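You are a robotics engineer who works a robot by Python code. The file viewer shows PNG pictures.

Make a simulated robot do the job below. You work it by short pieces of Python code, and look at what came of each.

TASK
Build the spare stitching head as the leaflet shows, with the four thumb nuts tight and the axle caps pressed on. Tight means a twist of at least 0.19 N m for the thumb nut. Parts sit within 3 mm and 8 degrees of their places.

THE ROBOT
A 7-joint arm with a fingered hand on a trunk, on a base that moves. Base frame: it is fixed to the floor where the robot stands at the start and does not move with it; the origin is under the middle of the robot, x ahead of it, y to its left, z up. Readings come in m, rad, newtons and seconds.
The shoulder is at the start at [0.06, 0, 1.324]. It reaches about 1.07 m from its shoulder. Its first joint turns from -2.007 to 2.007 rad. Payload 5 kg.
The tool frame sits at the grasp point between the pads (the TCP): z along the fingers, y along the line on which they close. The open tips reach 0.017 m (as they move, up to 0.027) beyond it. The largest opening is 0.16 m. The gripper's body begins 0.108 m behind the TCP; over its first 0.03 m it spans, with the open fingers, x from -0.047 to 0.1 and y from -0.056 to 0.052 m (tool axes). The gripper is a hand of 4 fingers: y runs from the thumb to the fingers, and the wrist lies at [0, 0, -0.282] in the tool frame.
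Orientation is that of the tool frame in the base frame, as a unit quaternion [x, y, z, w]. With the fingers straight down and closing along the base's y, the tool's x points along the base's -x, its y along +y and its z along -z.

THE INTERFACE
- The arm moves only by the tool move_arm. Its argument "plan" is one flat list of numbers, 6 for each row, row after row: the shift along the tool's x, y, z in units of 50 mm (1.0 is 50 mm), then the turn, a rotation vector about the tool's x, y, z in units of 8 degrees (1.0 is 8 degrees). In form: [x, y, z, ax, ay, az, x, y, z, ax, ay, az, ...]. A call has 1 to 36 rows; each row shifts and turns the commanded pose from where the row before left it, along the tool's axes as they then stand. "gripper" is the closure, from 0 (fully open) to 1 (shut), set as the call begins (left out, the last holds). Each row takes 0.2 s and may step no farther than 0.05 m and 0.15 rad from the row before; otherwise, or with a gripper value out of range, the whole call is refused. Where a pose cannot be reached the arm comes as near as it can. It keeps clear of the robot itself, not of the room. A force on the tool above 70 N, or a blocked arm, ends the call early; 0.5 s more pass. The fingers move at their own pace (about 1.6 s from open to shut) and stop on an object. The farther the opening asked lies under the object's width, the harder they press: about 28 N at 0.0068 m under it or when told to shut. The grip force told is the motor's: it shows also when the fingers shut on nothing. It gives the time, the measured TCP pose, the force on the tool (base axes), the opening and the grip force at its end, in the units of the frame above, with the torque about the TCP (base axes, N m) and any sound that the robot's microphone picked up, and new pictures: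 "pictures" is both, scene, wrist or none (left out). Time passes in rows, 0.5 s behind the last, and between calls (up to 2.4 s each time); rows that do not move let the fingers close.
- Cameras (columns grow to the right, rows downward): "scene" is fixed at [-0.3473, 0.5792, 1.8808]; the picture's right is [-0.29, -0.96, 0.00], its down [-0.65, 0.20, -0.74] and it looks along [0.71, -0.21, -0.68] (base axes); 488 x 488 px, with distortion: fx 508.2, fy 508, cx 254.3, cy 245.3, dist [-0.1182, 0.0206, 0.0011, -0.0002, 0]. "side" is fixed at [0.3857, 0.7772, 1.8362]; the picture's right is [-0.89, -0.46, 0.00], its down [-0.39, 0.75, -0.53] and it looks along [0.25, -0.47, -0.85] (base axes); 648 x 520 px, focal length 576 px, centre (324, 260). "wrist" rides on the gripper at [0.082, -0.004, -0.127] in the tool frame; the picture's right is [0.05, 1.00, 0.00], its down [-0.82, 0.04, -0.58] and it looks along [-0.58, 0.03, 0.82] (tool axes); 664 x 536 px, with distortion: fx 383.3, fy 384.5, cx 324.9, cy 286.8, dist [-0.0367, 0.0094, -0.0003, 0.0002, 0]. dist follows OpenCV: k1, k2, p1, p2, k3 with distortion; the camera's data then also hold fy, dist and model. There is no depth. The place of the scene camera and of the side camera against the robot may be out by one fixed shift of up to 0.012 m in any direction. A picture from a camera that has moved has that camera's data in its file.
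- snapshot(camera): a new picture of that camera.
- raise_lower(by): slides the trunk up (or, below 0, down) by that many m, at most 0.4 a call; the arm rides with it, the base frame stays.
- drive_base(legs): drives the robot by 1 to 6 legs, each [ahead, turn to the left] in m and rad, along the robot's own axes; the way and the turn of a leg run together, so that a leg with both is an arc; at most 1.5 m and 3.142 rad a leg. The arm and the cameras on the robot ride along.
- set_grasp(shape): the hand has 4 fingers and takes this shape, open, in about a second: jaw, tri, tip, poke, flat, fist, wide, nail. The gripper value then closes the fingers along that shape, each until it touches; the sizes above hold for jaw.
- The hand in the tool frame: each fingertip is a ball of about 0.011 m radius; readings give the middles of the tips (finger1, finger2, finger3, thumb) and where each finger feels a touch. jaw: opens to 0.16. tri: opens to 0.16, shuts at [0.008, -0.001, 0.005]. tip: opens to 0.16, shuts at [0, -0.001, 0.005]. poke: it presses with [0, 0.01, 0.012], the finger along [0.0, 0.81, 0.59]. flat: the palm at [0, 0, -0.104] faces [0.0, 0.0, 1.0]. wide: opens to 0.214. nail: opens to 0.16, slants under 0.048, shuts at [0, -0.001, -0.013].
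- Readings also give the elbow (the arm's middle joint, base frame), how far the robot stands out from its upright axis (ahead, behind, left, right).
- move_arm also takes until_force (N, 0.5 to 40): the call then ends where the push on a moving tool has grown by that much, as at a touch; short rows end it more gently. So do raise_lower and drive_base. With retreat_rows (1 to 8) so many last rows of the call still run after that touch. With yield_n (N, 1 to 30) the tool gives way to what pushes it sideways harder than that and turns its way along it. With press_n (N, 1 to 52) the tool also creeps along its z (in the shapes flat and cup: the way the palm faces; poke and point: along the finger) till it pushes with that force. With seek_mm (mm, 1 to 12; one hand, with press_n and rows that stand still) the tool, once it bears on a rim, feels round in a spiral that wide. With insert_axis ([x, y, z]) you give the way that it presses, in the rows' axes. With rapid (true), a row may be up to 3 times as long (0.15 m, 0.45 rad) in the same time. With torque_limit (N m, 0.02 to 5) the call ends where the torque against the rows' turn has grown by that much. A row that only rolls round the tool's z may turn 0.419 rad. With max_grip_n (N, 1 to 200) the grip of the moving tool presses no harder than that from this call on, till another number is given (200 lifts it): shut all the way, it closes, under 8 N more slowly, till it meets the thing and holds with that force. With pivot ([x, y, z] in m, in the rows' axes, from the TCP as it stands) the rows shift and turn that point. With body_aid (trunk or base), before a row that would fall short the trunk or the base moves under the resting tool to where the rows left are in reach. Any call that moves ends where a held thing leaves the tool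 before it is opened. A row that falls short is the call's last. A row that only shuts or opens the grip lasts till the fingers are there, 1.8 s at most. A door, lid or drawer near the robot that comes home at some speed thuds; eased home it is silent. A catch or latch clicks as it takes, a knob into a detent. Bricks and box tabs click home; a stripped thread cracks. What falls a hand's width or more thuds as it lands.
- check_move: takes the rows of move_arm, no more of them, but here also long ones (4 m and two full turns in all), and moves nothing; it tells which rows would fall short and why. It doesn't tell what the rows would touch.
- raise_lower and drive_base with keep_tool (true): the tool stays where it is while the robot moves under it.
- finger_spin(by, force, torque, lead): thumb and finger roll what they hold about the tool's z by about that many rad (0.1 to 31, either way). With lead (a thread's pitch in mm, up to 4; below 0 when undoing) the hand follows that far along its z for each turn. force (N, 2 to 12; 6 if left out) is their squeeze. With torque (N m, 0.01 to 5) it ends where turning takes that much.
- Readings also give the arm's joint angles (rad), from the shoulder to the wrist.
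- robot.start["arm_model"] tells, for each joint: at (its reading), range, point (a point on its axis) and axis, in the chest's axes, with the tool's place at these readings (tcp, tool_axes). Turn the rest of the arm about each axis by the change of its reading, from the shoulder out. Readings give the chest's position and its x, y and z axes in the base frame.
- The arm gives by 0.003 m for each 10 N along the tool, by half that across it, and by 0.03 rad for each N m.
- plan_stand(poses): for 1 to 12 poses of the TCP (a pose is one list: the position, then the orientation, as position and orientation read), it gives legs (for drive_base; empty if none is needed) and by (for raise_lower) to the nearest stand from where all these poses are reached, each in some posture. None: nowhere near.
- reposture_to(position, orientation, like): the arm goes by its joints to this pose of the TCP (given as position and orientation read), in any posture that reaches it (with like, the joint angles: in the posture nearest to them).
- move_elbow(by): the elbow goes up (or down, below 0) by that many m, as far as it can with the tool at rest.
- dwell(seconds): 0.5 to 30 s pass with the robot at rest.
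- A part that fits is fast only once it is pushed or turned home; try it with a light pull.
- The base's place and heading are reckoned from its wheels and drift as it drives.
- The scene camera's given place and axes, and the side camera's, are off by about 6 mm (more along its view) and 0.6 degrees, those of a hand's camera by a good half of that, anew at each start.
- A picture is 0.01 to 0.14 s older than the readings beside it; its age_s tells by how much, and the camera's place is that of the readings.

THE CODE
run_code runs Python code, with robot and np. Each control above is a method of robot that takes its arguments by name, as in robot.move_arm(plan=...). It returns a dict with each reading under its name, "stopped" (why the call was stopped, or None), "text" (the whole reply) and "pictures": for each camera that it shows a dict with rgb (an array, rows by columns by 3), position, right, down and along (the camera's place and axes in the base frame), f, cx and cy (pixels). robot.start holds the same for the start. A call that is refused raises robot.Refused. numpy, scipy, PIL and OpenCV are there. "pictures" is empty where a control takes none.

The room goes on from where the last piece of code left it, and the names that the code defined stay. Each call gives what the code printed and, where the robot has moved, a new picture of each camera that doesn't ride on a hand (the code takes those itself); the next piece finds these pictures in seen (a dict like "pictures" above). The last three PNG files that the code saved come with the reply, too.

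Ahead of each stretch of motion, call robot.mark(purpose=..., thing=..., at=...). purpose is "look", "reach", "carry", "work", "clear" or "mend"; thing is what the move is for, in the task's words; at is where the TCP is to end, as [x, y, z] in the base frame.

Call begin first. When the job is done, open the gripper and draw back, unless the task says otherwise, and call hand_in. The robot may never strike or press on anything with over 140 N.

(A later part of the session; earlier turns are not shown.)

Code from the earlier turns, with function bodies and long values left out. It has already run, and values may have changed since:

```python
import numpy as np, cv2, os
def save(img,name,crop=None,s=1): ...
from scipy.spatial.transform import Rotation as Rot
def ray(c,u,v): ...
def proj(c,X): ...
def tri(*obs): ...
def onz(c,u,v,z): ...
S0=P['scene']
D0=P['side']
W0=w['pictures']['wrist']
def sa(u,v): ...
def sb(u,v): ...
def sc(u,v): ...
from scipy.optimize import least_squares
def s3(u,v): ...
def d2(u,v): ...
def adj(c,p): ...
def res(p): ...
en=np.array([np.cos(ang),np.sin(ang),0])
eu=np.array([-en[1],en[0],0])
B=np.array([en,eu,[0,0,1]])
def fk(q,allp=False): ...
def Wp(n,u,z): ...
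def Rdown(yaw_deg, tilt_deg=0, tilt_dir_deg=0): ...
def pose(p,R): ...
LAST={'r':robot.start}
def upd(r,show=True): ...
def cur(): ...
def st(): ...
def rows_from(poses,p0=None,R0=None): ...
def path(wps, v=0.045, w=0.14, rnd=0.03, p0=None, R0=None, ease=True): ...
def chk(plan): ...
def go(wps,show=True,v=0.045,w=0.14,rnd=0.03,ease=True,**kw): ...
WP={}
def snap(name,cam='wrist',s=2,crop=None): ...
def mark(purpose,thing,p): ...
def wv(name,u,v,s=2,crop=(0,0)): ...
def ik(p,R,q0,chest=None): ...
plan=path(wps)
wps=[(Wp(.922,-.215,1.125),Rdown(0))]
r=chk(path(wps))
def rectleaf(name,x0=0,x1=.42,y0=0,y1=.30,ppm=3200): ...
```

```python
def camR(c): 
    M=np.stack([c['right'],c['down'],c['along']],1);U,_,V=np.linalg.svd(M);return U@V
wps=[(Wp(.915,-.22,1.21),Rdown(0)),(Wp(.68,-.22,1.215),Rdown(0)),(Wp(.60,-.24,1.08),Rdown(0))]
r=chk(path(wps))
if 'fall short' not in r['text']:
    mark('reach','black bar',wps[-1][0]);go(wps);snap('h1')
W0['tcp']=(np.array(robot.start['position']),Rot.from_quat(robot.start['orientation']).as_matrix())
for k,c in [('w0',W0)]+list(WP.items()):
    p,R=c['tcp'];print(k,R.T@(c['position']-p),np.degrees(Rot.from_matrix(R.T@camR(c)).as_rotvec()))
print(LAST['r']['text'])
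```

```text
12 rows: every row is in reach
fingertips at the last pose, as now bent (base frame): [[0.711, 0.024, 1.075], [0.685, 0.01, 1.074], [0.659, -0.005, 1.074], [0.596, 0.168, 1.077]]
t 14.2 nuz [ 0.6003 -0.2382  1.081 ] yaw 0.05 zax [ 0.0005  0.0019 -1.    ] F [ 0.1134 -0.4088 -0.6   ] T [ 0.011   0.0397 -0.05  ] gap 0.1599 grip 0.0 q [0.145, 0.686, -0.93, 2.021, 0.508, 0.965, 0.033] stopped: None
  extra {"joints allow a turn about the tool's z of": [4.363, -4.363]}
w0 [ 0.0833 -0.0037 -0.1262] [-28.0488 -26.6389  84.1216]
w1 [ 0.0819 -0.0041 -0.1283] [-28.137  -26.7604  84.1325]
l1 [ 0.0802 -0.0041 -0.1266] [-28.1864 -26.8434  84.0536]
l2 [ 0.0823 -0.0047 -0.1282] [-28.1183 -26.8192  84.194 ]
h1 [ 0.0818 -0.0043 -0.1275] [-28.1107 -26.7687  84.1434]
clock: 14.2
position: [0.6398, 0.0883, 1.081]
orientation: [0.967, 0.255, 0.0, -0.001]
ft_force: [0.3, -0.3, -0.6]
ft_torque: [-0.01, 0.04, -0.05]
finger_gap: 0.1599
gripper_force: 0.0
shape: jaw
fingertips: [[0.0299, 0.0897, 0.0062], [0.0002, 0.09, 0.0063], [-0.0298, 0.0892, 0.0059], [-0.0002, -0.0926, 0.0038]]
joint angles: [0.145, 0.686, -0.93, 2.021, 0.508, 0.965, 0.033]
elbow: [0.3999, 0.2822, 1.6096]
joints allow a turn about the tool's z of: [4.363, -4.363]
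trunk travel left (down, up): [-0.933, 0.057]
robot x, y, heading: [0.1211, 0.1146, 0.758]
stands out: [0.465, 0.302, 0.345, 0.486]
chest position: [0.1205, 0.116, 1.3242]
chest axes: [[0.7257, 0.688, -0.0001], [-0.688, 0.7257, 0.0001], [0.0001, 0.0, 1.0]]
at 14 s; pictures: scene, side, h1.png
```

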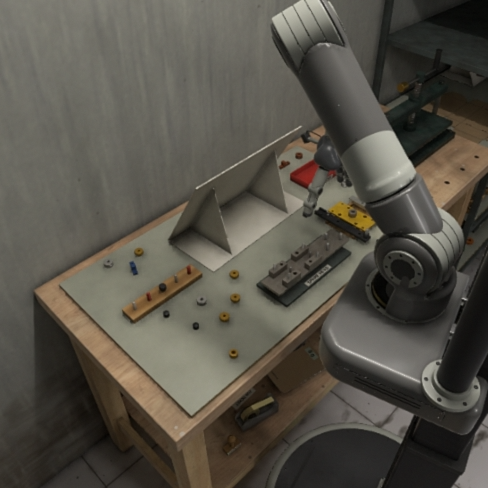

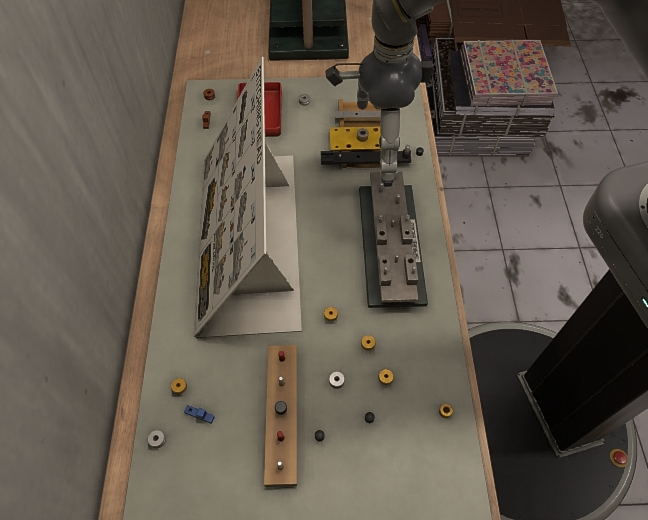

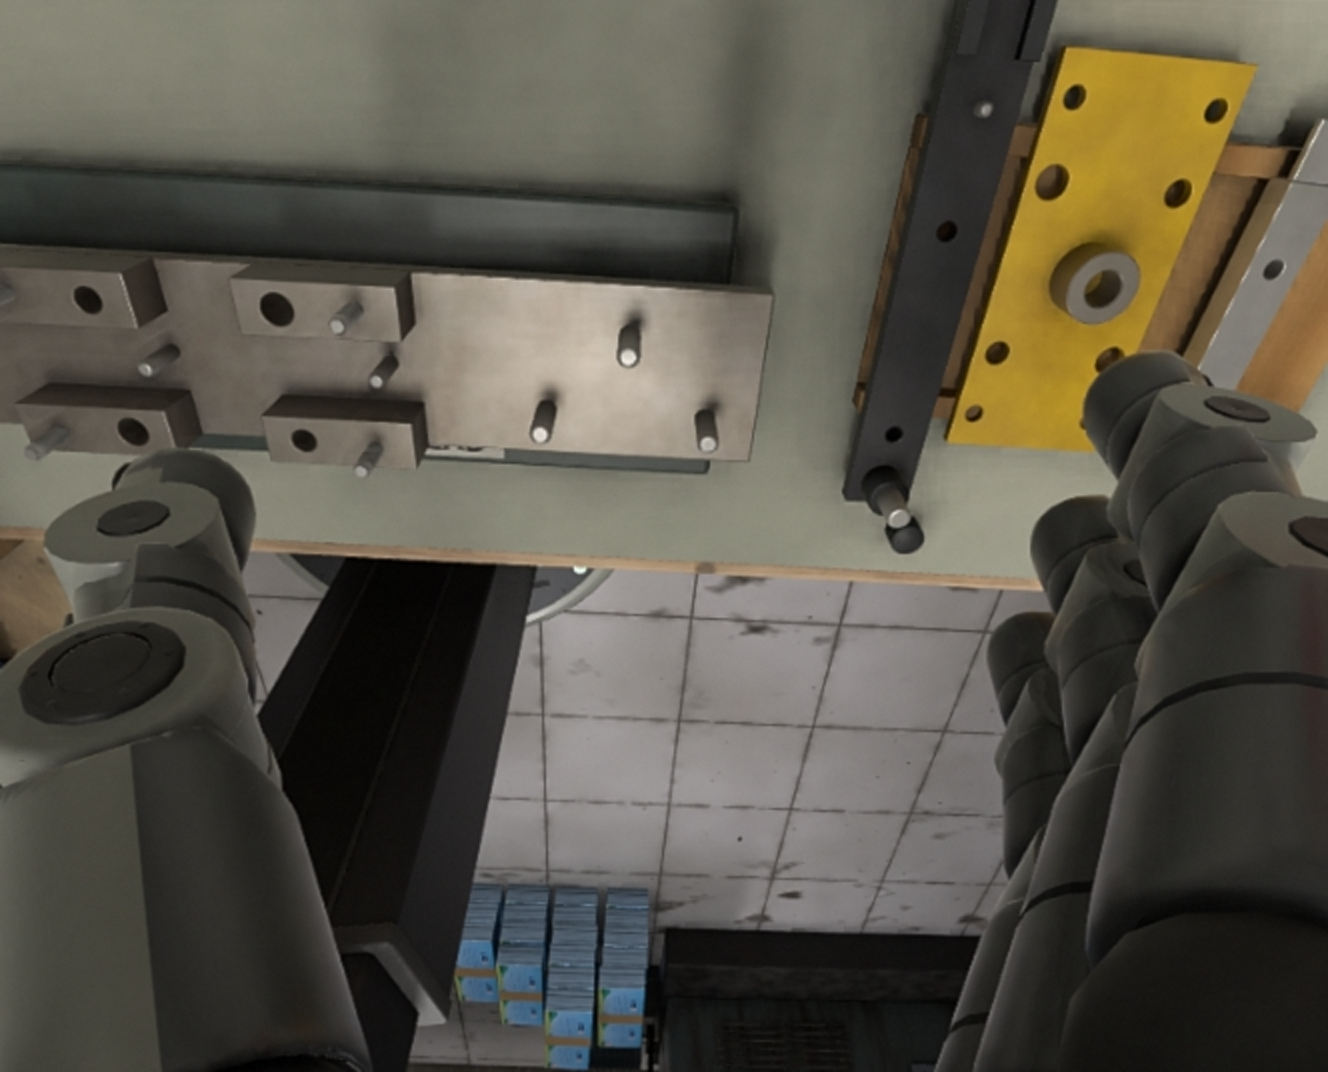

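```python
RC0=Rot.from_rotvec(np.radians([-28.12,-26.77,84.13])).as_matrix();TC0=np.array([.082,-.004,-.127])
for k,c in [('w0',W0)]+list(WP.items()):
    R=camR(c)@RC0.T;p=c['position']-R@TC0
    print(k,'cam',B@p,B@R[:,2],np.degrees(np.arctan2(*(B@R[:,0])[[1,0]])),'| read',B@c['tcp'][0],B@c['tcp'][1][:,2])
c2=robot.snapshot(camera='wrist');print(c2['text'],c2['taken']);print({a:b for a,b in c2['pictures']['wrist'].items() if a!='rgb'});print({a:b for a,b in WP['h1'].items() if a!='rgb'})
d=c2['pictures']['wrist']['rgb'].astype(float)-WP['h1']['rgb'];print(d.std())
r=LAST['r'];C=np.array(r['chest axes']).T;p,R=fk(np.array(r['joint angles']));print(B@(C@p+r['chest position']))
```

```text
w0 cam [ 0.4046 -0.3415  1.1564] [-0.      0.0005 -1.    ] 150.54092156073534 | read [ 0.4058 -0.3426  1.1574] [ 0.0017 -0.001  -1.    ]
w1 cam [0.6911 0.0722 1.1579] [-0.      0.0003 -1.    ] -165.95913136147394 | read [0.691  0.0722 1.1566] [ 0.  0. -1.]
l1 cam [ 0.91   -0.0251  1.1417] [-0.0022 -0.0016 -1.    ] -0.010661602614155772 | read [ 0.912  -0.0252  1.1419] [-0.0005 -0.0019 -1.    ]
l2 cam [ 0.9217 -0.2158  1.124 ] [-0.0024  0.0007 -1.    ] -0.028931908152757806 | read [ 0.9215 -0.2166  1.1228] [-0.0019  0.0005 -1.    ]
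h1 cam [ 0.6001 -0.2379  1.0814] [ 0.0006  0.002  -1.    ] 0.032506125252544586 | read [ 0.6003 -0.2382  1.081 ] [ 0.0005  0.0019 -1.    ]
taken 
{'position': array([0.7089, 0.1321, 1.2085]), 'right': array([ 0.5358, -0.8443, -0.0022]), 'down': array([-0.6889, -0.4387,  0.577 ]), 'along': array([-0.4882, -0.3077, -0.8167]), 'f': 383.3, 'cx': 324.9, 'cy': 286.8, 'fy': 384.5, 'dist': array([-0.0367,  0.0094, -0.0003,  0.0002,  0.    ]), 'model': 'radial', 'age_s': 0.03}
{'position': array([0.7089, 0.1321, 1.2085]), 'right': array([ 0.5358, -0.8443, -0.0022]), 'down': array([-0.6889, -0.4387,  0.577 ]), 'along': array([-0.4882, -0.3077, -0.8167]), 'f': 383.3, 'cx': 324.9, 'cy': 286.8, 'fy': 384.5, 'dist': array([-0.0367,  0.0094, -0.0003,  0.0002,  0.    ]), 'model': 'radial', 'age_s': 0.03, 'tcp': (array([0.6398, 0.0883, 1.081 ]), array([[ 0.87  ,  0.4931, -0.0005],
       [ 0.4931, -0.87  ,  0.0019],
       [ 0.0005, -0.0019, -1.    ]])), 'tips': [[0.0299, 0.0897, 0.0062], [0.0002, 0.09, 0.0063], [-0.0298, 0.0892, 0.0059], [-0.0002, -0.0926, 0.0038]]}
1.3188232027198261
[ 0.6005 -0.2369  1.0814]
at 14 s; pictures: none, as the robot has not moved
```

```python
r=upd(robot.set_grasp(shape='nail'));print(r['text'])
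snap('h1n')
save(WP['h1']['rgb'],'a.png',(0,110,240,250),6)
save(WP['h1']['rgb'],'b.png',(400,0,664,290),5)
```

```text
t 15.1 nuz [ 0.6005 -0.2385  1.081 ] yaw 0.05 zax [ 0.  0. -1.] F [-0.1397  0.7684  0.6   ] T [-0.0026  0.036   0.    ] gap 0.1599 grip 0.1 q [0.145, 0.686, -0.93, 2.021, 0.508, 0.965, 0.033] stopped: None
clock: 15.1
position: [0.6401, 0.0881, 1.081]
orientation: [0.967, 0.255, 0.0, 0.0]
ft_force: [-0.5, 0.6, 0.6]
ft_torque: [-0.02, 0.03, 0.0]
finger_gap: 0.1599
gripper_force: 0.1
shape: nail
fingertips: [[0.0294, 0.1187, -0.0092], [0.0002, 0.09, 0.0063], [-0.0303, 0.1182, -0.0089], [-0.0004, -0.0933, 0.0033]]
joint angles: [0.145, 0.686, -0.93, 2.021, 0.508, 0.965, 0.033]
elbow: [0.3999, 0.2822, 1.6096]
trunk travel left (down, up): [-0.933, 0.057]
robot x, y, heading: [0.1211, 0.1146, 0.758]
stands out: [0.465, 0.302, 0.345, 0.516]
chest position: [0.1204, 0.1161, 1.3241]
chest axes: [[0.7258, 0.688, -0.0001], [-0.688, 0.7258, 0.0], [0.0001, 0.0, 1.0]]
at 15 s; pictures: scene, side, h1n.png, a.png, b.png
```

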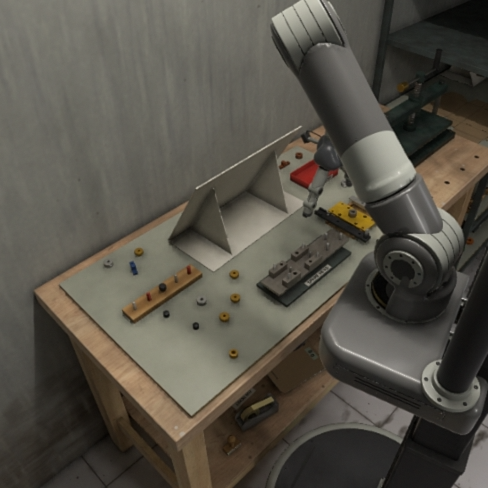

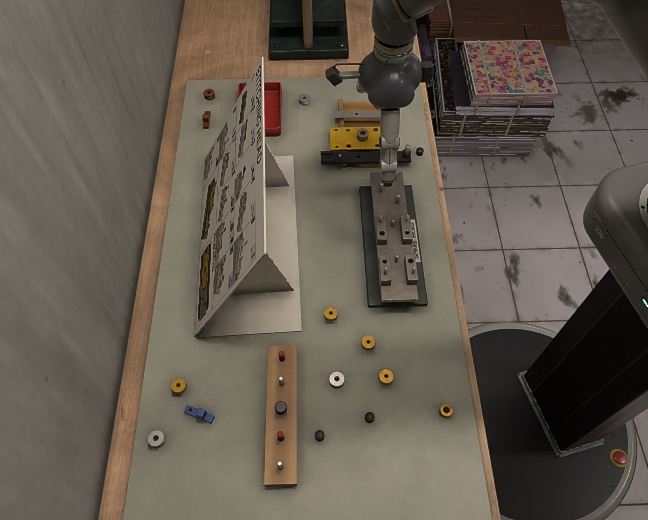

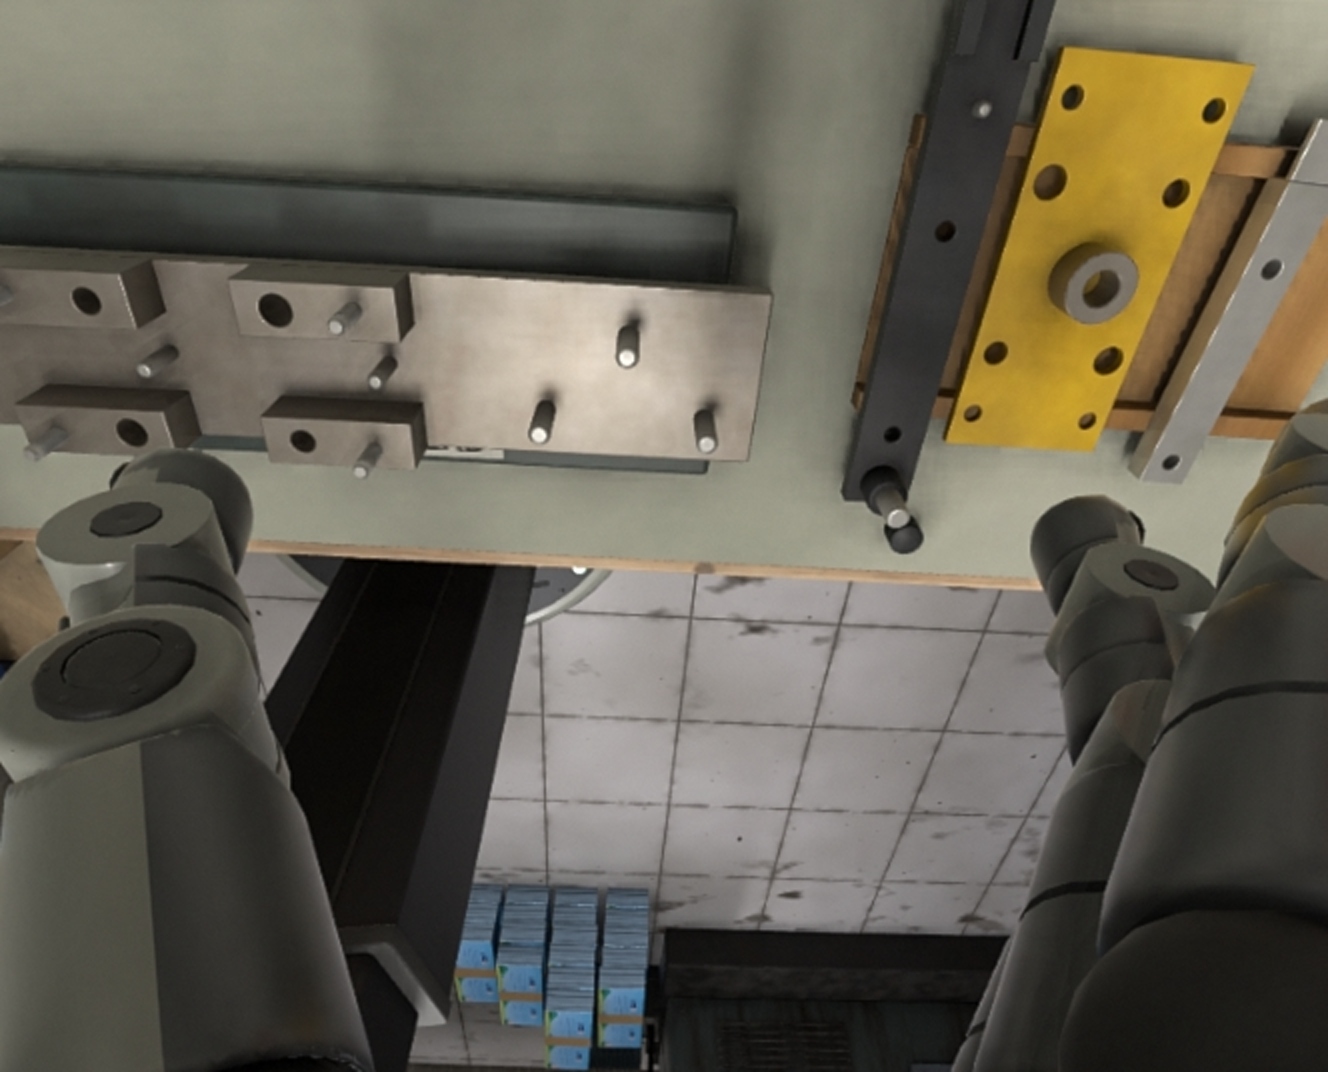

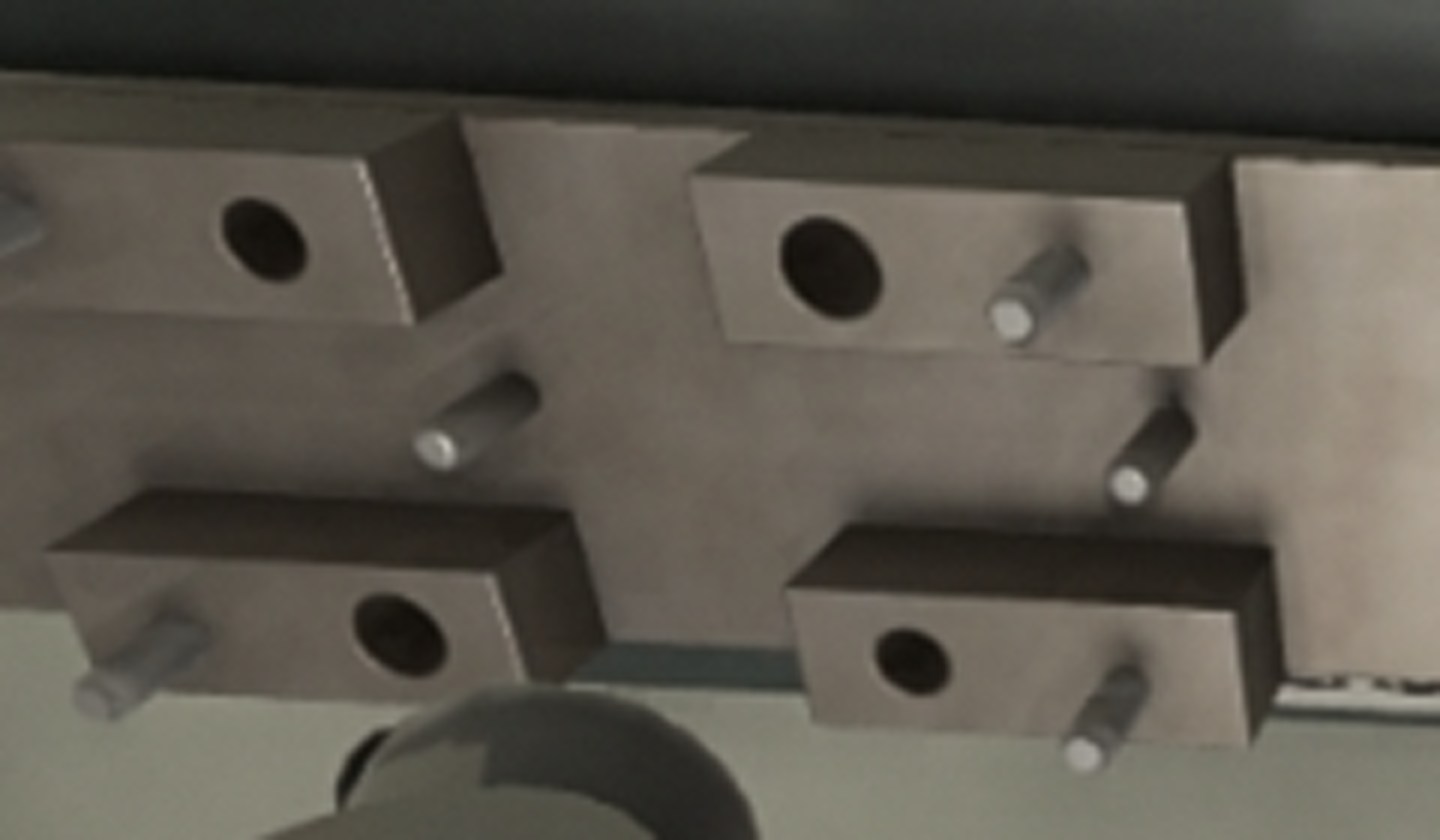

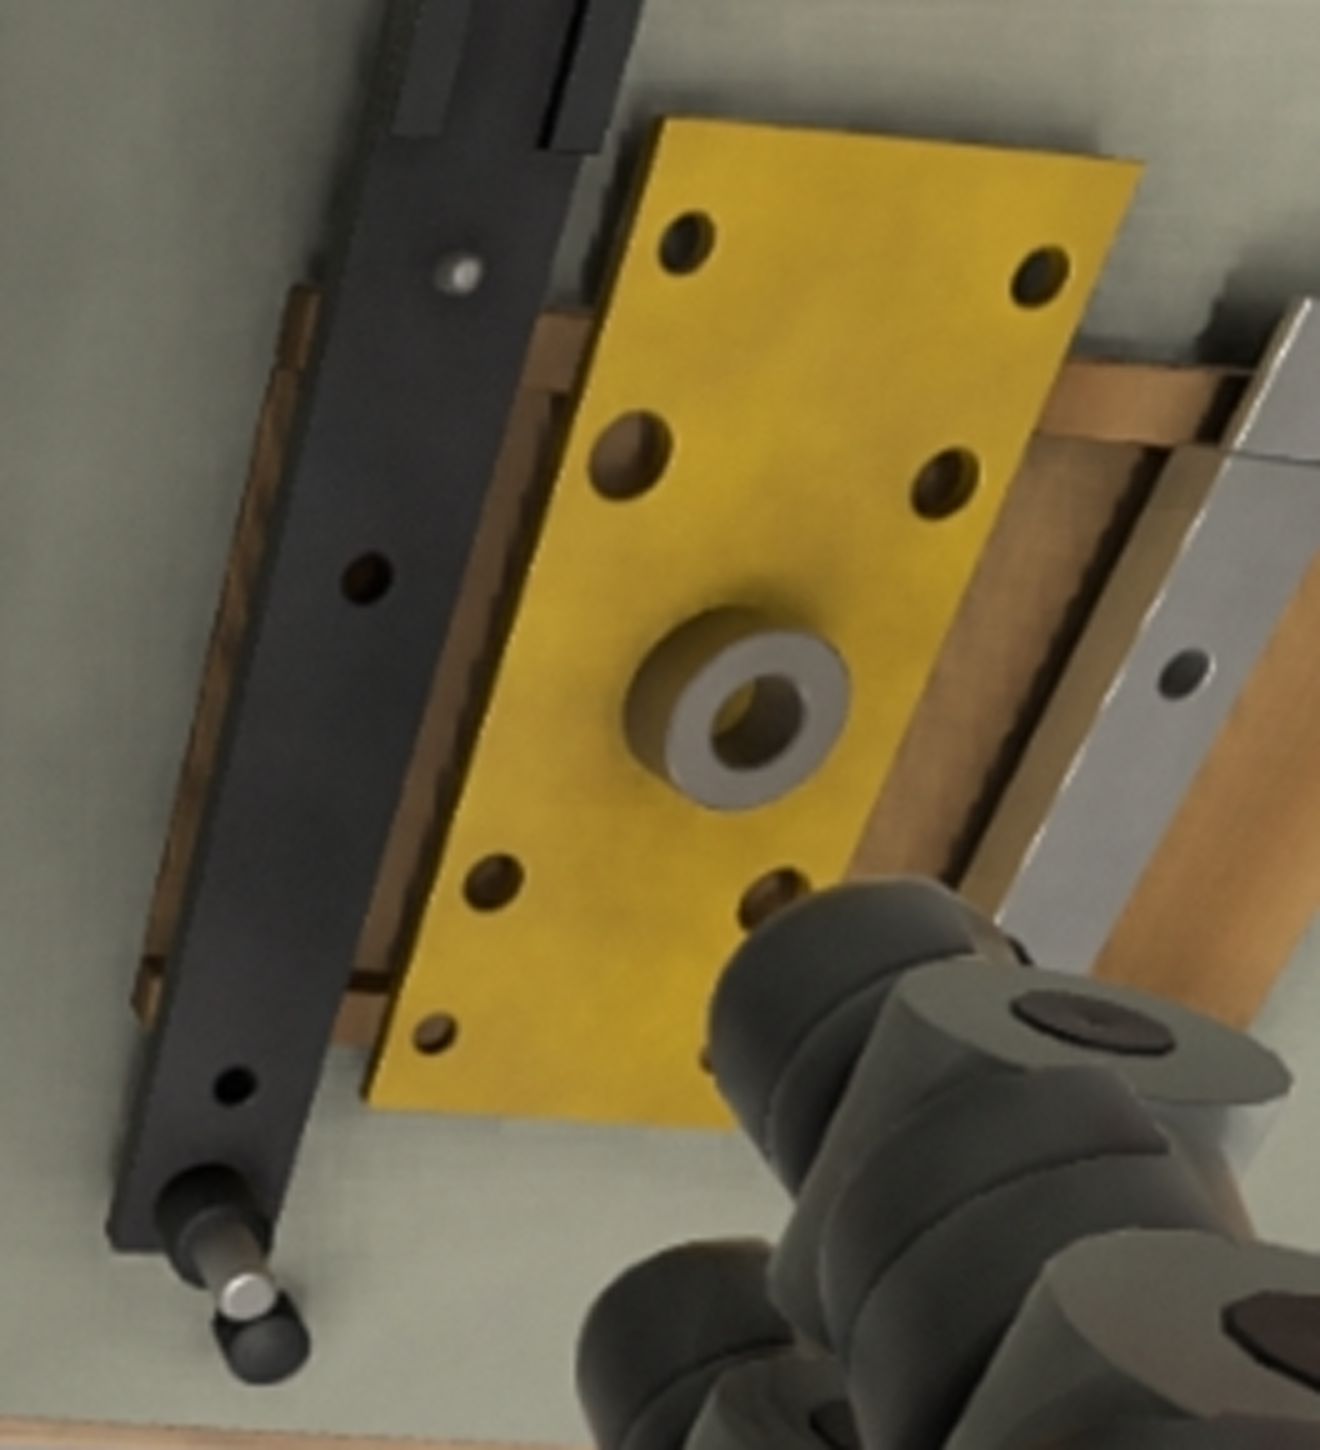

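```python
from scipy.ndimage import map_coordinates, gaussian_filter
WP['w0']=W0;WP['D0']=D0;WP['S0']=S0
def samp(c,uv,ch=None):
    g=c['rgb'].astype(float);g=g.mean(2) if ch is None else g@np.array(ch,float)
    return map_coordinates(g,[uv[...,1],uv[...,0]],order=3,mode='nearest')
def fitcirc(c,X,r,sign=0,span=0.35,ch=None,arc=None,fixr=False,it=3,nrm=None):
    # horizontal circle at X's height; sign +1: brighter outside, -1: darker outside
    X=np.array(X,float);a=np.radians(np.arange(0,360,7.5) if arc is None else np.concatenate([np.arange(x,y,5.) for x,y in arc]))
    D=np.outer(np.cos(a),en)+np.outer(np.sin(a),eu)
    for i in range(it):
        rr=r*np.linspace(1-span,1+span,41)
        uv=proj(c,(X+D[:,None,:]*rr[None,:,None]).reshape(-1,3)).reshape(len(a),41,2)
        g=np.gradient(gaussian_filter(samp(c,uv,ch),(0.5,1.0)),axis=1);g=np.abs(g) if sign==0 else g*sign
        k=g[:,2:-2].argmax(1)+2;ii=np.arange(len(a));wgt=np.maximum(g[ii,k],1e-3);wgt=np.minimum(wgt/np.median(wgt),1)
        den=g[ii,k-1]-2*g[ii,k]+g[ii,k+1];dk=np.clip(np.where(den<-1e-9,.5*(g[ii,k-1]-g[ii,k+1])/np.minimum(den,-1e-9),0),-1,1)
        pts=D[:,:2]*(rr[k]+dk*(rr[1]-rr[0]))[:,None]
        s=least_squares(lambda p:(np.linalg.norm(pts-p[:2]/1000,axis=1)-(r if fixr else p[2]/1000))*1000*wgt,[0,0,r*1000],loss='cauchy',f_scale=.12)
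        X[:2]+=s.x[:2]/1000
        if not fixr: r=s.x[2]/1000
    return X,r,float(np.median(np.abs(s.fun)))
OBS={}
def addobs(img,name,u,v,sig=0.5): OBS.setdefault(name,{})[img]=(float(u),float(v),sig)
def click(img,name,u,v,s=2,crop=(0,0),sig=.5): addobs(img,name,crop[0]+(u+.5)/s-.5,crop[1]+(v+.5)/s-.5,sig)
def clickc(img,name,u,v,z,r,sign,s=2,crop=(0,0),sig=.25,**kw):
    c=WP[img];X=onz(c,crop[0]+(u+.5)/s-.5,crop[1]+(v+.5)/s-.5,z);X2,r2,e=fitcirc(c,X,r,sign,**kw)
    uv=proj(c,X2);addobs(img,name,*uv,sig);print(img,name,B@X2,'d %.2f err %.2f moved %.1fpx'%(r2*2000,e,np.linalg.norm(uv-proj(c,X))))
A=dict(s=6,crop=(0,110));Bc=dict(s=5,crop=(400,0))
for nm,u,v,z,r,sg in [('hBL',264,239,.957,.0035,1),('hBR',831,268,.957,.0045,1),('hFL',400,634,.957,.0045,1),('hFR',912,661,.957,.0035,1),('gL',436,449,.957,.0018,-1),('gR',1128,486,.957,.0018,-1),('sBR',1012,321,.972,.0018,-1),('sFR',1083,753,.972,.0018,-1)]:
    clickc('h1',nm,u,v,z,r,sg,**A)
click('h1','sFL',93,702,**A)
for nm,u,v in [('aB',628,357),('aL',541,434),('aR',709,443)]: clickc('h1',nm,u,v,.958,.0022,-1)
for nm,u,v,z,r,sg in [('k1',367,577,.917,.003,1),('k2',235,1086,.917,.003,1),('kpost',246,1295,.945,.003,-1),('c1',686,242,.914,.0033,1),('c2',1040,277,.914,.0033,1),('c3',631,455,.914,.005,1),('c4',944,483,.914,.004,1),('c5',492,882,.914,.004,1),('c7',434,1033,.914,.0033,1),('hub',757,722,.928,.0055,1),('g1',1186,673,.92,.003,1)]:
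    clickc('h1',nm,u,v,z,r,sg,**Bc)
click('h1','kpin',465,272,**Bc)
Cc=dict(s=6,crop=(235,190))
for nm,u,v,z,r,sg in [('k1',1019,663,.917,.003,1),('kpost',853,335,.945,.003,-1),('c1',941,852,.914,.0033,1),('c2',731,927,.914,.0033,1),('c3',893,772,.914,.005,1),('c4',690,846,.914,.004,1),('c5',782,556,.914,.004,1),('c6',568,639,.914,.005,1),('c7',738,453,.914,.0033,1),('c8',504,548,.914,.0033,1),('hub',740,757,.928,.0055,1),('g1',466,864,.92,.003,1),('g2',293,588,.92,.003,1)]:
    clickc('w0',nm,u,v,z,r,sg,**Cc)
click('w0','kpin',1086,817,**Cc)
for nm,u,v in [('aR',938,496),('aB',1010,520),('aL',1062,448)]: clickc('w0',nm,u,v,.958,.0022,-1)
clickc('w0','hFR',1253,356,.957,.0035,1)
clickc('h1n','g2',1171,462,.92,.003,1);clickc('h1n','g1',1272,269,.92,.003,1);clickc('h1n','c6',1108,360,.914,.005,1);clickc('h1n','c8',1088,421,.914,.0033,1)
for nm in ['c1','c2','c3','c4','c5','c7','k1','k2','hBL','hBR','hFL','hFR']:
    u,v,_=OBS[nm]['h1'];clickc('h1n',nm,u-.7,v,.957 if nm[0]=='h' else .915,dict(c3=.005,c4=.004,c5=.004,hBR=.0045,hFL=.0045).get(nm,.0033),1,s=1)
save(D0['rgb'],'a.png',(310,90,440,310),7)
```

```text
h1 hBL [ 0.6043 -0.0533  0.957 ] d 8.86 err 0.04 moved 0.1px
h1 hBR [ 0.6036 -0.1153  0.957 ] d 10.94 err 0.04 moved 0.1px
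h1 hFL [ 0.5575 -0.0528  0.957 ] d 10.82 err 0.04 moved 0.2px
h1 hFR [ 0.5568 -0.1147  0.957 ] d 8.83 err 0.03 moved 0.2px
h1 gL [ 0.5811 -0.0648  0.957 ] d 4.31 err 0.06 moved 0.1px
h1 gR [ 0.5804 -0.1443  0.957 ] d 3.94 err 0.09 moved 0.2px
h1 sBR [ 0.6038 -0.1401  0.972 ] d 3.92 err 0.04 moved 0.3px
h1 sFR [ 0.5536 -0.1394  0.972 ] d 3.83 err 0.05 moved 0.1px
h1 aB [ 0.5934 -0.2306  0.958 ] d 5.10 err 0.05 moved 0.1px
h1 aL [ 0.5638 -0.2002  0.958 ] d 5.16 err 0.07 moved 0.7px
h1 aR [ 0.5631 -0.26    0.958 ] d 5.38 err 0.04 moved 0.8px
h1 k1 [ 0.631  -0.3418  0.917 ] d 7.07 err 0.05 moved 0.3px
h1 k2 [ 0.5522 -0.3408  0.917 ] d 6.81 err 0.07 moved 0.1px
h1 kpost [ 0.5285 -0.3412  0.945 ] d 8.57 err 0.10 moved 0.5px
h1 c1 [ 0.6743 -0.3746  0.914 ] d 7.29 err 0.03 moved 0.3px
h1 c2 [ 0.6736 -0.4238  0.914 ] d 7.34 err 0.04 moved 0.1px
h1 c3 [ 0.6486 -0.3757  0.914 ] d 11.53 err 0.03 moved 0.3px
h1 c4 [ 0.648  -0.4219  0.914 ] d 9.30 err 0.03 moved 0.3px
h1 c5 [ 0.5875 -0.3748  0.914 ] d 9.26 err 0.02 moved 0.2px
h1 c7 [ 0.562  -0.3729  0.914 ] d 7.25 err 0.04 moved 0.1px
h1 hub [ 0.6173 -0.3992  0.928 ] d 13.07 err 0.10 moved 0.3px
h1 g1 [ 0.6263 -0.4646  0.92  ] d 6.91 err 0.05 moved 0.6px
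w0 k1 [ 0.6237 -0.3438  0.917 ] d 6.49 err 0.06 moved 0.3px
w0 kpost [ 0.5234 -0.3426  0.945 ] d 8.38 err 0.08 moved 0.3px
w0 c1 [ 0.6667 -0.3765  0.914 ] d 7.29 err 0.09 moved 0.2px
w0 c2 [ 0.6661 -0.4257  0.914 ] d 6.48 err 0.11 moved 0.1px
w0 c3 [ 0.6411 -0.3775  0.914 ] d 10.77 err 0.07 moved 0.2px
w0 c4 [ 0.6406 -0.424   0.914 ] d 9.16 err 0.09 moved 0.1px
w0 c5 [ 0.5803 -0.3769  0.914 ] d 8.80 err 0.06 moved 0.2px
w0 c6 [ 0.5796 -0.4232  0.914 ] d 11.11 err 0.07 moved 0.2px
w0 c7 [ 0.5546 -0.375   0.914 ] d 7.00 err 0.04 moved 0.1px
w0 c8 [ 0.5541 -0.4245  0.914 ] d 7.12 err 0.03 moved 0.0px
w0 hub [ 0.6119 -0.4008  0.928 ] d 12.85 err 0.10 moved 0.1px
w0 g1 [ 0.619  -0.4668  0.92  ] d 6.30 err 0.08 moved 0.2px
w0 g2 [ 0.5407 -0.4635  0.92  ] d 6.68 err 0.08 moved 0.2px
w0 aR [ 0.5597 -0.2613  0.958 ] d 5.76 err 0.11 moved 1.2px
w0 aB [ 0.5877 -0.232   0.958 ] d 2.34 err 0.05 moved 0.6px
w0 aL [ 0.5604 -0.2017  0.958 ] d 5.71 err 0.07 moved 1.3px
w0 hFR [ 0.552 -0.117  0.957] d 8.62 err 0.06 moved 0.2px
h1n g2 [ 0.5478 -0.4611  0.92  ] d 6.72 err 0.09 moved 0.3px
h1n g1 [ 0.6265 -0.4644  0.92  ] d 6.92 err 0.04 moved 0.5px
h1n c6 [ 0.5872 -0.4209  0.914 ] d 11.43 err 0.04 moved 0.3px
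h1n c8 [ 0.5615 -0.4219  0.914 ] d 7.23 err 0.05 moved 0.7px
h1n c1 [ 0.6744 -0.374   0.915 ] d 7.23 err 0.03 moved 0.3px
h1n c2 [ 0.6738 -0.423   0.915 ] d 7.37 err 0.03 moved 0.4px
h1n c3 [ 0.6489 -0.375   0.915 ] d 11.48 err 0.03 moved 0.2px
h1n c4 [ 0.6483 -0.4211  0.915 ] d 9.26 err 0.03 moved 0.3px
h1n c5 [ 0.588  -0.3742  0.915 ] d 9.20 err 0.03 moved 0.1px
h1n c7 [ 0.5626 -0.3723  0.915 ] d 7.27 err 0.04 moved 0.2px
h1n k1 [ 0.6309 -0.3425  0.915 ] d 7.18 err 0.04 moved 0.1px
h1n k2 [ 0.5514 -0.3413  0.915 ] d 6.99 err 0.04 moved 0.0px
h1n hBL [ 0.6044 -0.0533  0.957 ] d 8.88 err 0.03 moved 0.5px
h1n hBR [ 0.6037 -0.1152  0.957 ] d 10.95 err 0.04 moved 0.4px
h1n hFL [ 0.5576 -0.0527  0.957 ] d 10.81 err 0.05 moved 0.4px
h1n hFR [ 0.557  -0.1147  0.957 ] d 8.83 err 0.05 moved 0.3px
at 15 s; pictures: a.png
```

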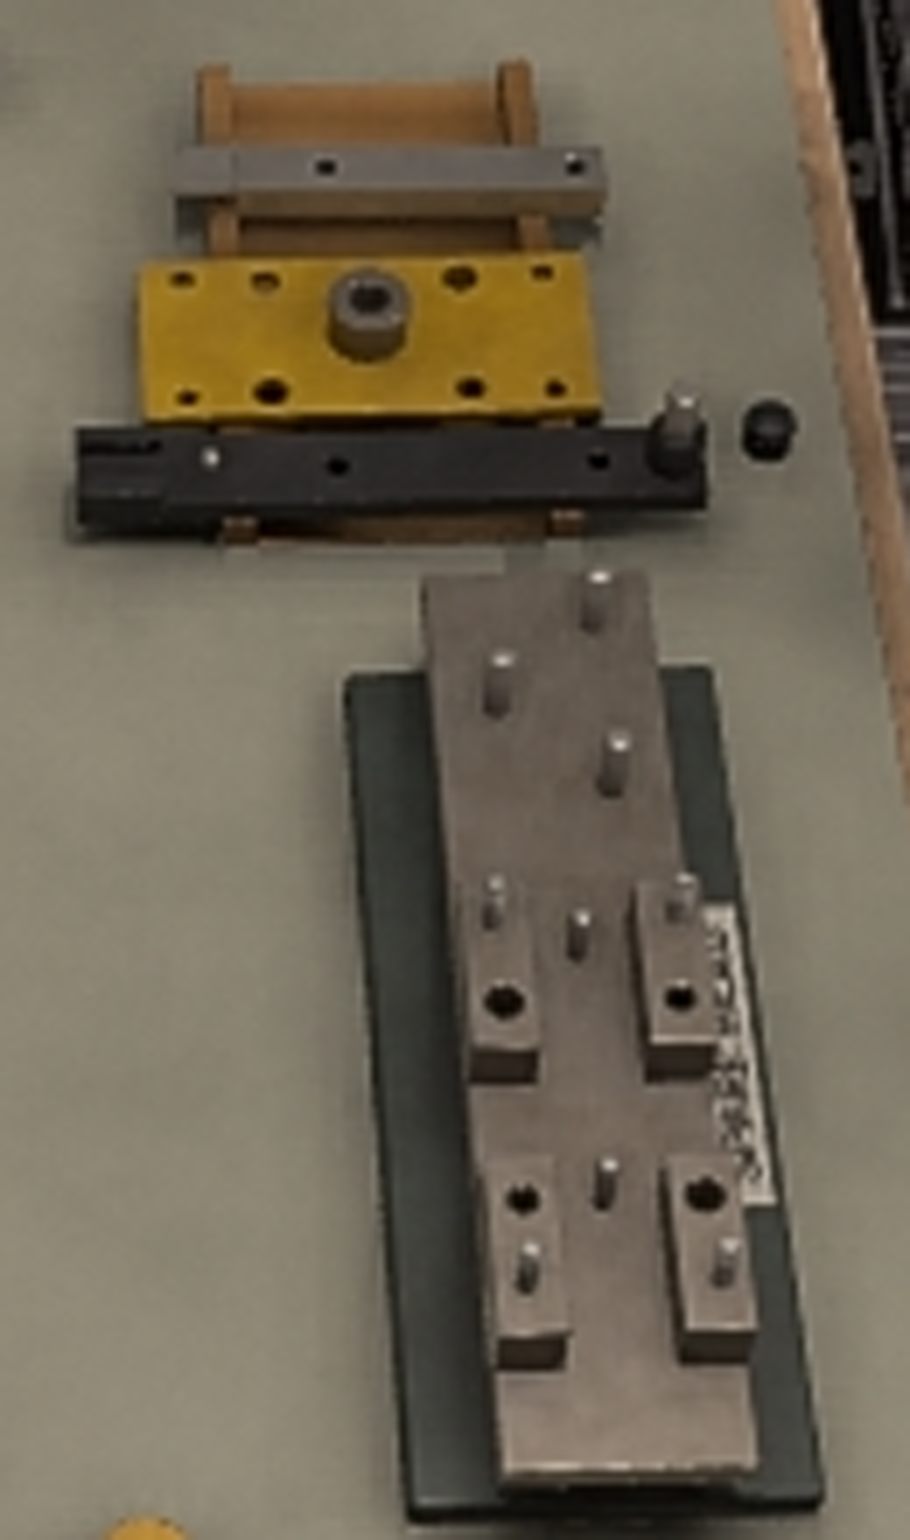

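```python
Dd=dict(s=7,crop=(310,90),sig=.35)
for nm,u,v in [('g1',326,166),('g2',576,166),('c2',181,279),('c4',265,282),('c6',460,278),('c8',542,272),('c1',188,397),('c3',270,391),('c5',471,388),('c7',556,388),('hub',368,297),('k1',338,466),('k2',598,461),('kpin',210,456),('kpost',683,399),('aR',599,577),('aB',503,658),('aL',619,738),('hBR',504,1001),('hFR',680,997),('hBL',522,1198),('hFL',705,1194),('gR',582,915),('gL',609,1164),('sBR',496,882),('sFR',686,880),('sBL',531,1248),('sFL',731,1244)]:
    click('D0',nm,u,v,**Dd)
wps=[(Wp(.612,-.342,1.0),Rdown(0))]
mark('reach','black bar',Wp(.612,-.342,.925));r=go(wps,gripper=0.73)
print(r['fingertips'],r['finger_gap'])
snap('k1')
```

```text
t 16.6 nuz [ 0.6134 -0.3407  1.    ] yaw 0.05 zax [-0.0014  0.0024 -1.    ] F [ 0.2004 -0.4581 -0.5   ] T [-0.0238  0.0594  0.02  ] gap 0.082 grip 0.1 q [0.464, 0.941, -0.77, 1.752, 0.613, 0.969, -0.103] stopped: None
  extra {"joints allow a turn about the tool's z of": [3.665, -4.014]}
[[0.03, 0.1249, -0.0153], [0.0007, 0.0425, -0.0003], [-0.0299, 0.125, -0.0152], [-0.0005, -0.0598, 0.0031]] 0.082
at 17 s; pictures: scene, side, k1.png
```

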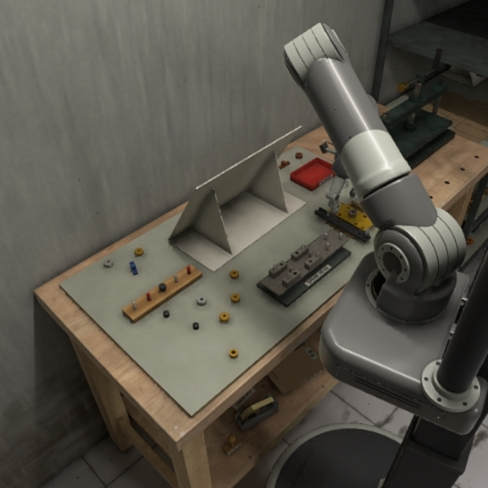

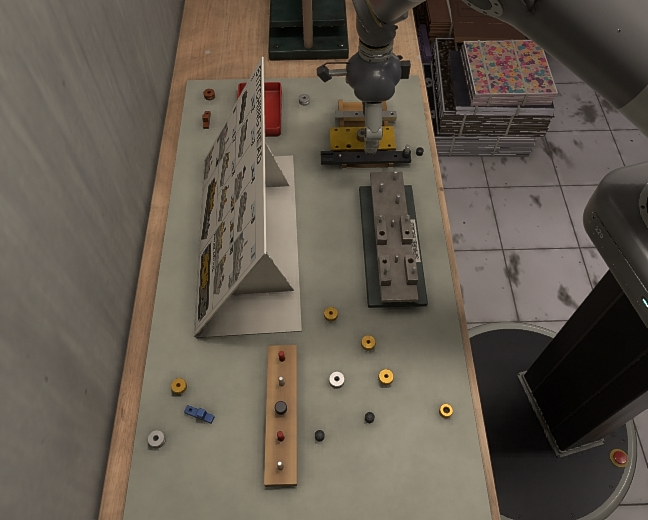

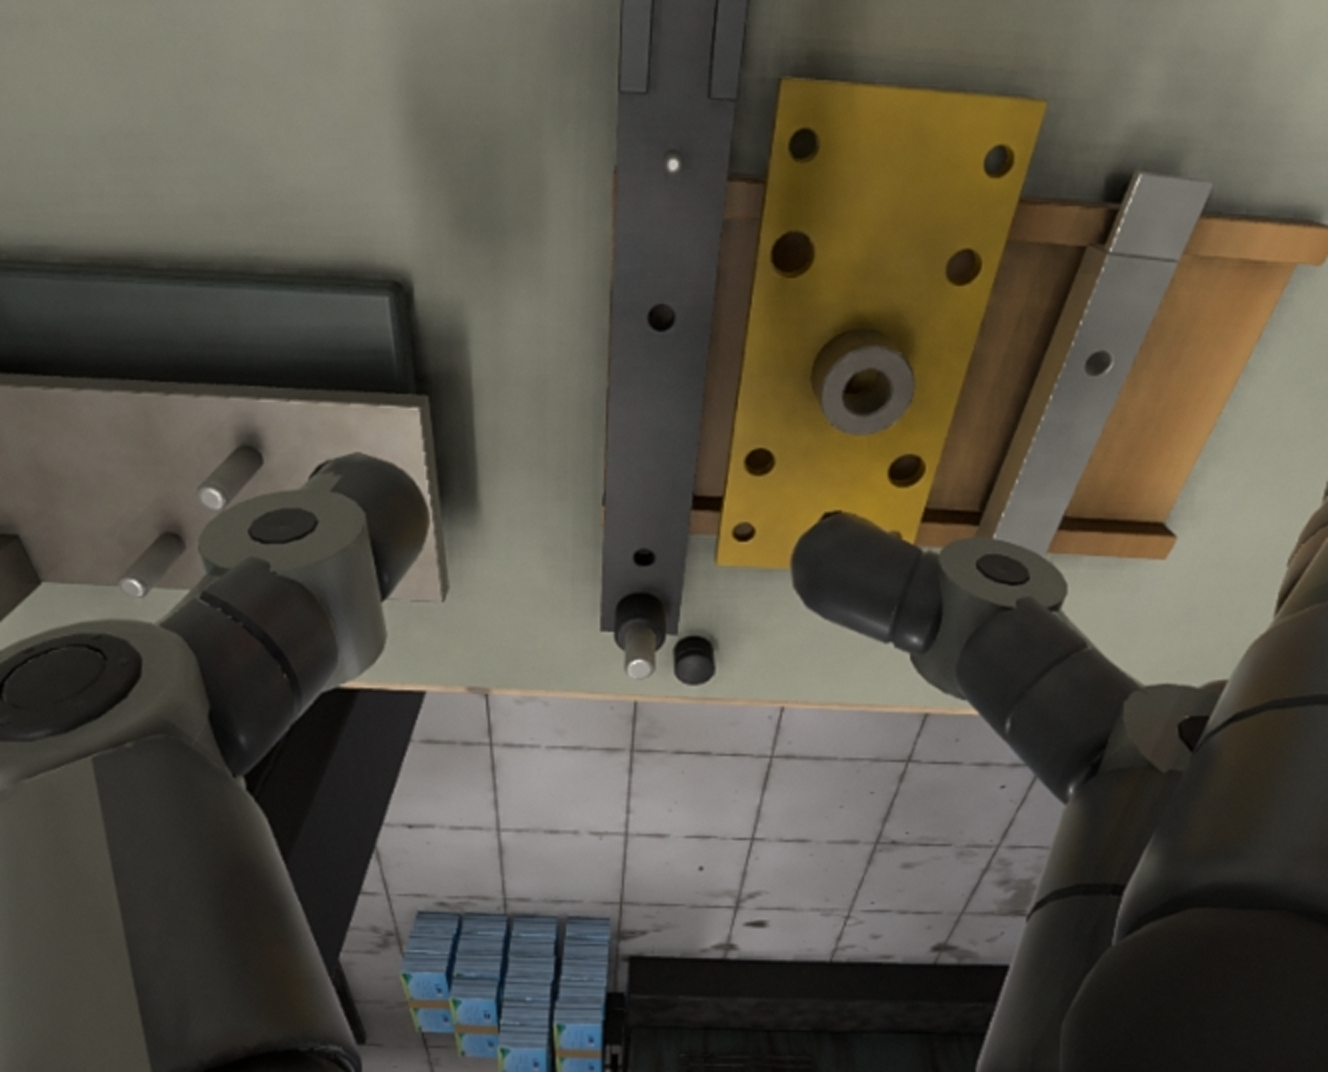

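```python
r=upd(robot.dwell(seconds=0.5));print(r['fingertips'],r['finger_gap'])
snap('k1b')
for nm,u,v,z,rr,sg in [('k1',661,317,.917,.0035,1),('k2',644,557,.917,.0035,1),('kpost',638,667,.945,.003,-1),('c1',803,144,.914,.0036,1),('c2',999,161,.914,.0036,1),('c3',792,254,.914,.0057,1),('c4',963,267,.914,.0046,1),('c5',759,461,.914,.0046,1),('c6',906,470,.914,.0057,1),('c7',743,531,.914,.0036,1),('hub',867,391,.928,.0065,1),('g1',1099,363,.92,.0035,1),('aB',212,496,.958,.0022,-1),('aL',133,586,.958,.0022,-1),('kpin',672,163,.923,.0014,-1)]:
    clickc('k1',nm,u,v,z,rr,sg)
```

```text
t 17.9 nuz [ 0.6136 -0.3412  0.9999] yaw 0.05 zax [ 0.  0. -1.] F [-0.2726 -0.0756  0.2   ] T [-0.0284 -0.0299 -0.01  ] gap 0.042 grip 0.1 q [0.464, 0.941, -0.77, 1.754, 0.616, 0.965, -0.103] stopped: None
  extra {'mean force': [-0.05, -0.01, -0.07]}
[[0.03, 0.1249, -0.0153], [0.0001, 0.0322, -0.0122], [-0.0299, 0.125, -0.0152], [-0.0005, -0.0339, -0.0141]] 0.042
k1 k1 [ 0.6319 -0.3413  0.917 ] d 7.36 err 0.03 moved 0.2px
k1 k2 [ 0.5536 -0.3404  0.917 ] d 7.01 err 0.04 moved 0.2px
k1 kpost [ 0.5301 -0.3403  0.945 ] d 7.33 err 0.09 moved 0.7px
k1 c1 [ 0.6748 -0.3737  0.914 ] d 7.52 err 0.07 moved 0.7px
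k1 c2 [ 0.6744 -0.4227  0.914 ] d 7.45 err 0.03 moved 0.3px
k1 c3 [ 0.6493 -0.3749  0.914 ] d 11.53 err 0.06 moved 0.3px
k1 c4 [ 0.6489 -0.421   0.914 ] d 9.40 err 0.04 moved 0.1px
k1 c5 [ 0.5886 -0.3742  0.914 ] d 9.37 err 0.03 moved 0.4px
k1 c6 [ 0.5882 -0.4202  0.914 ] d 11.48 err 0.06 moved 0.4px
k1 c7 [ 0.5633 -0.3725  0.914 ] d 7.45 err 0.04 moved 0.4px
k1 hub [ 0.6181 -0.398   0.928 ] d 13.24 err 0.09 moved 0.9px
k1 g1 [ 0.6275 -0.4634  0.92  ] d 7.05 err 0.05 moved 0.8px
k1 aB [ 0.5931 -0.2288  0.958 ] d 5.80 err 0.10 moved 1.2px
k1 aL [ 0.5633 -0.1984  0.958 ] d 5.79 err 0.06 moved 0.9px
k1 kpin [ 0.6699 -0.3417  0.923 ] d 2.39 err 0.02 moved 0.7px
at 18 s; pictures: scene, side, k1b.png
```

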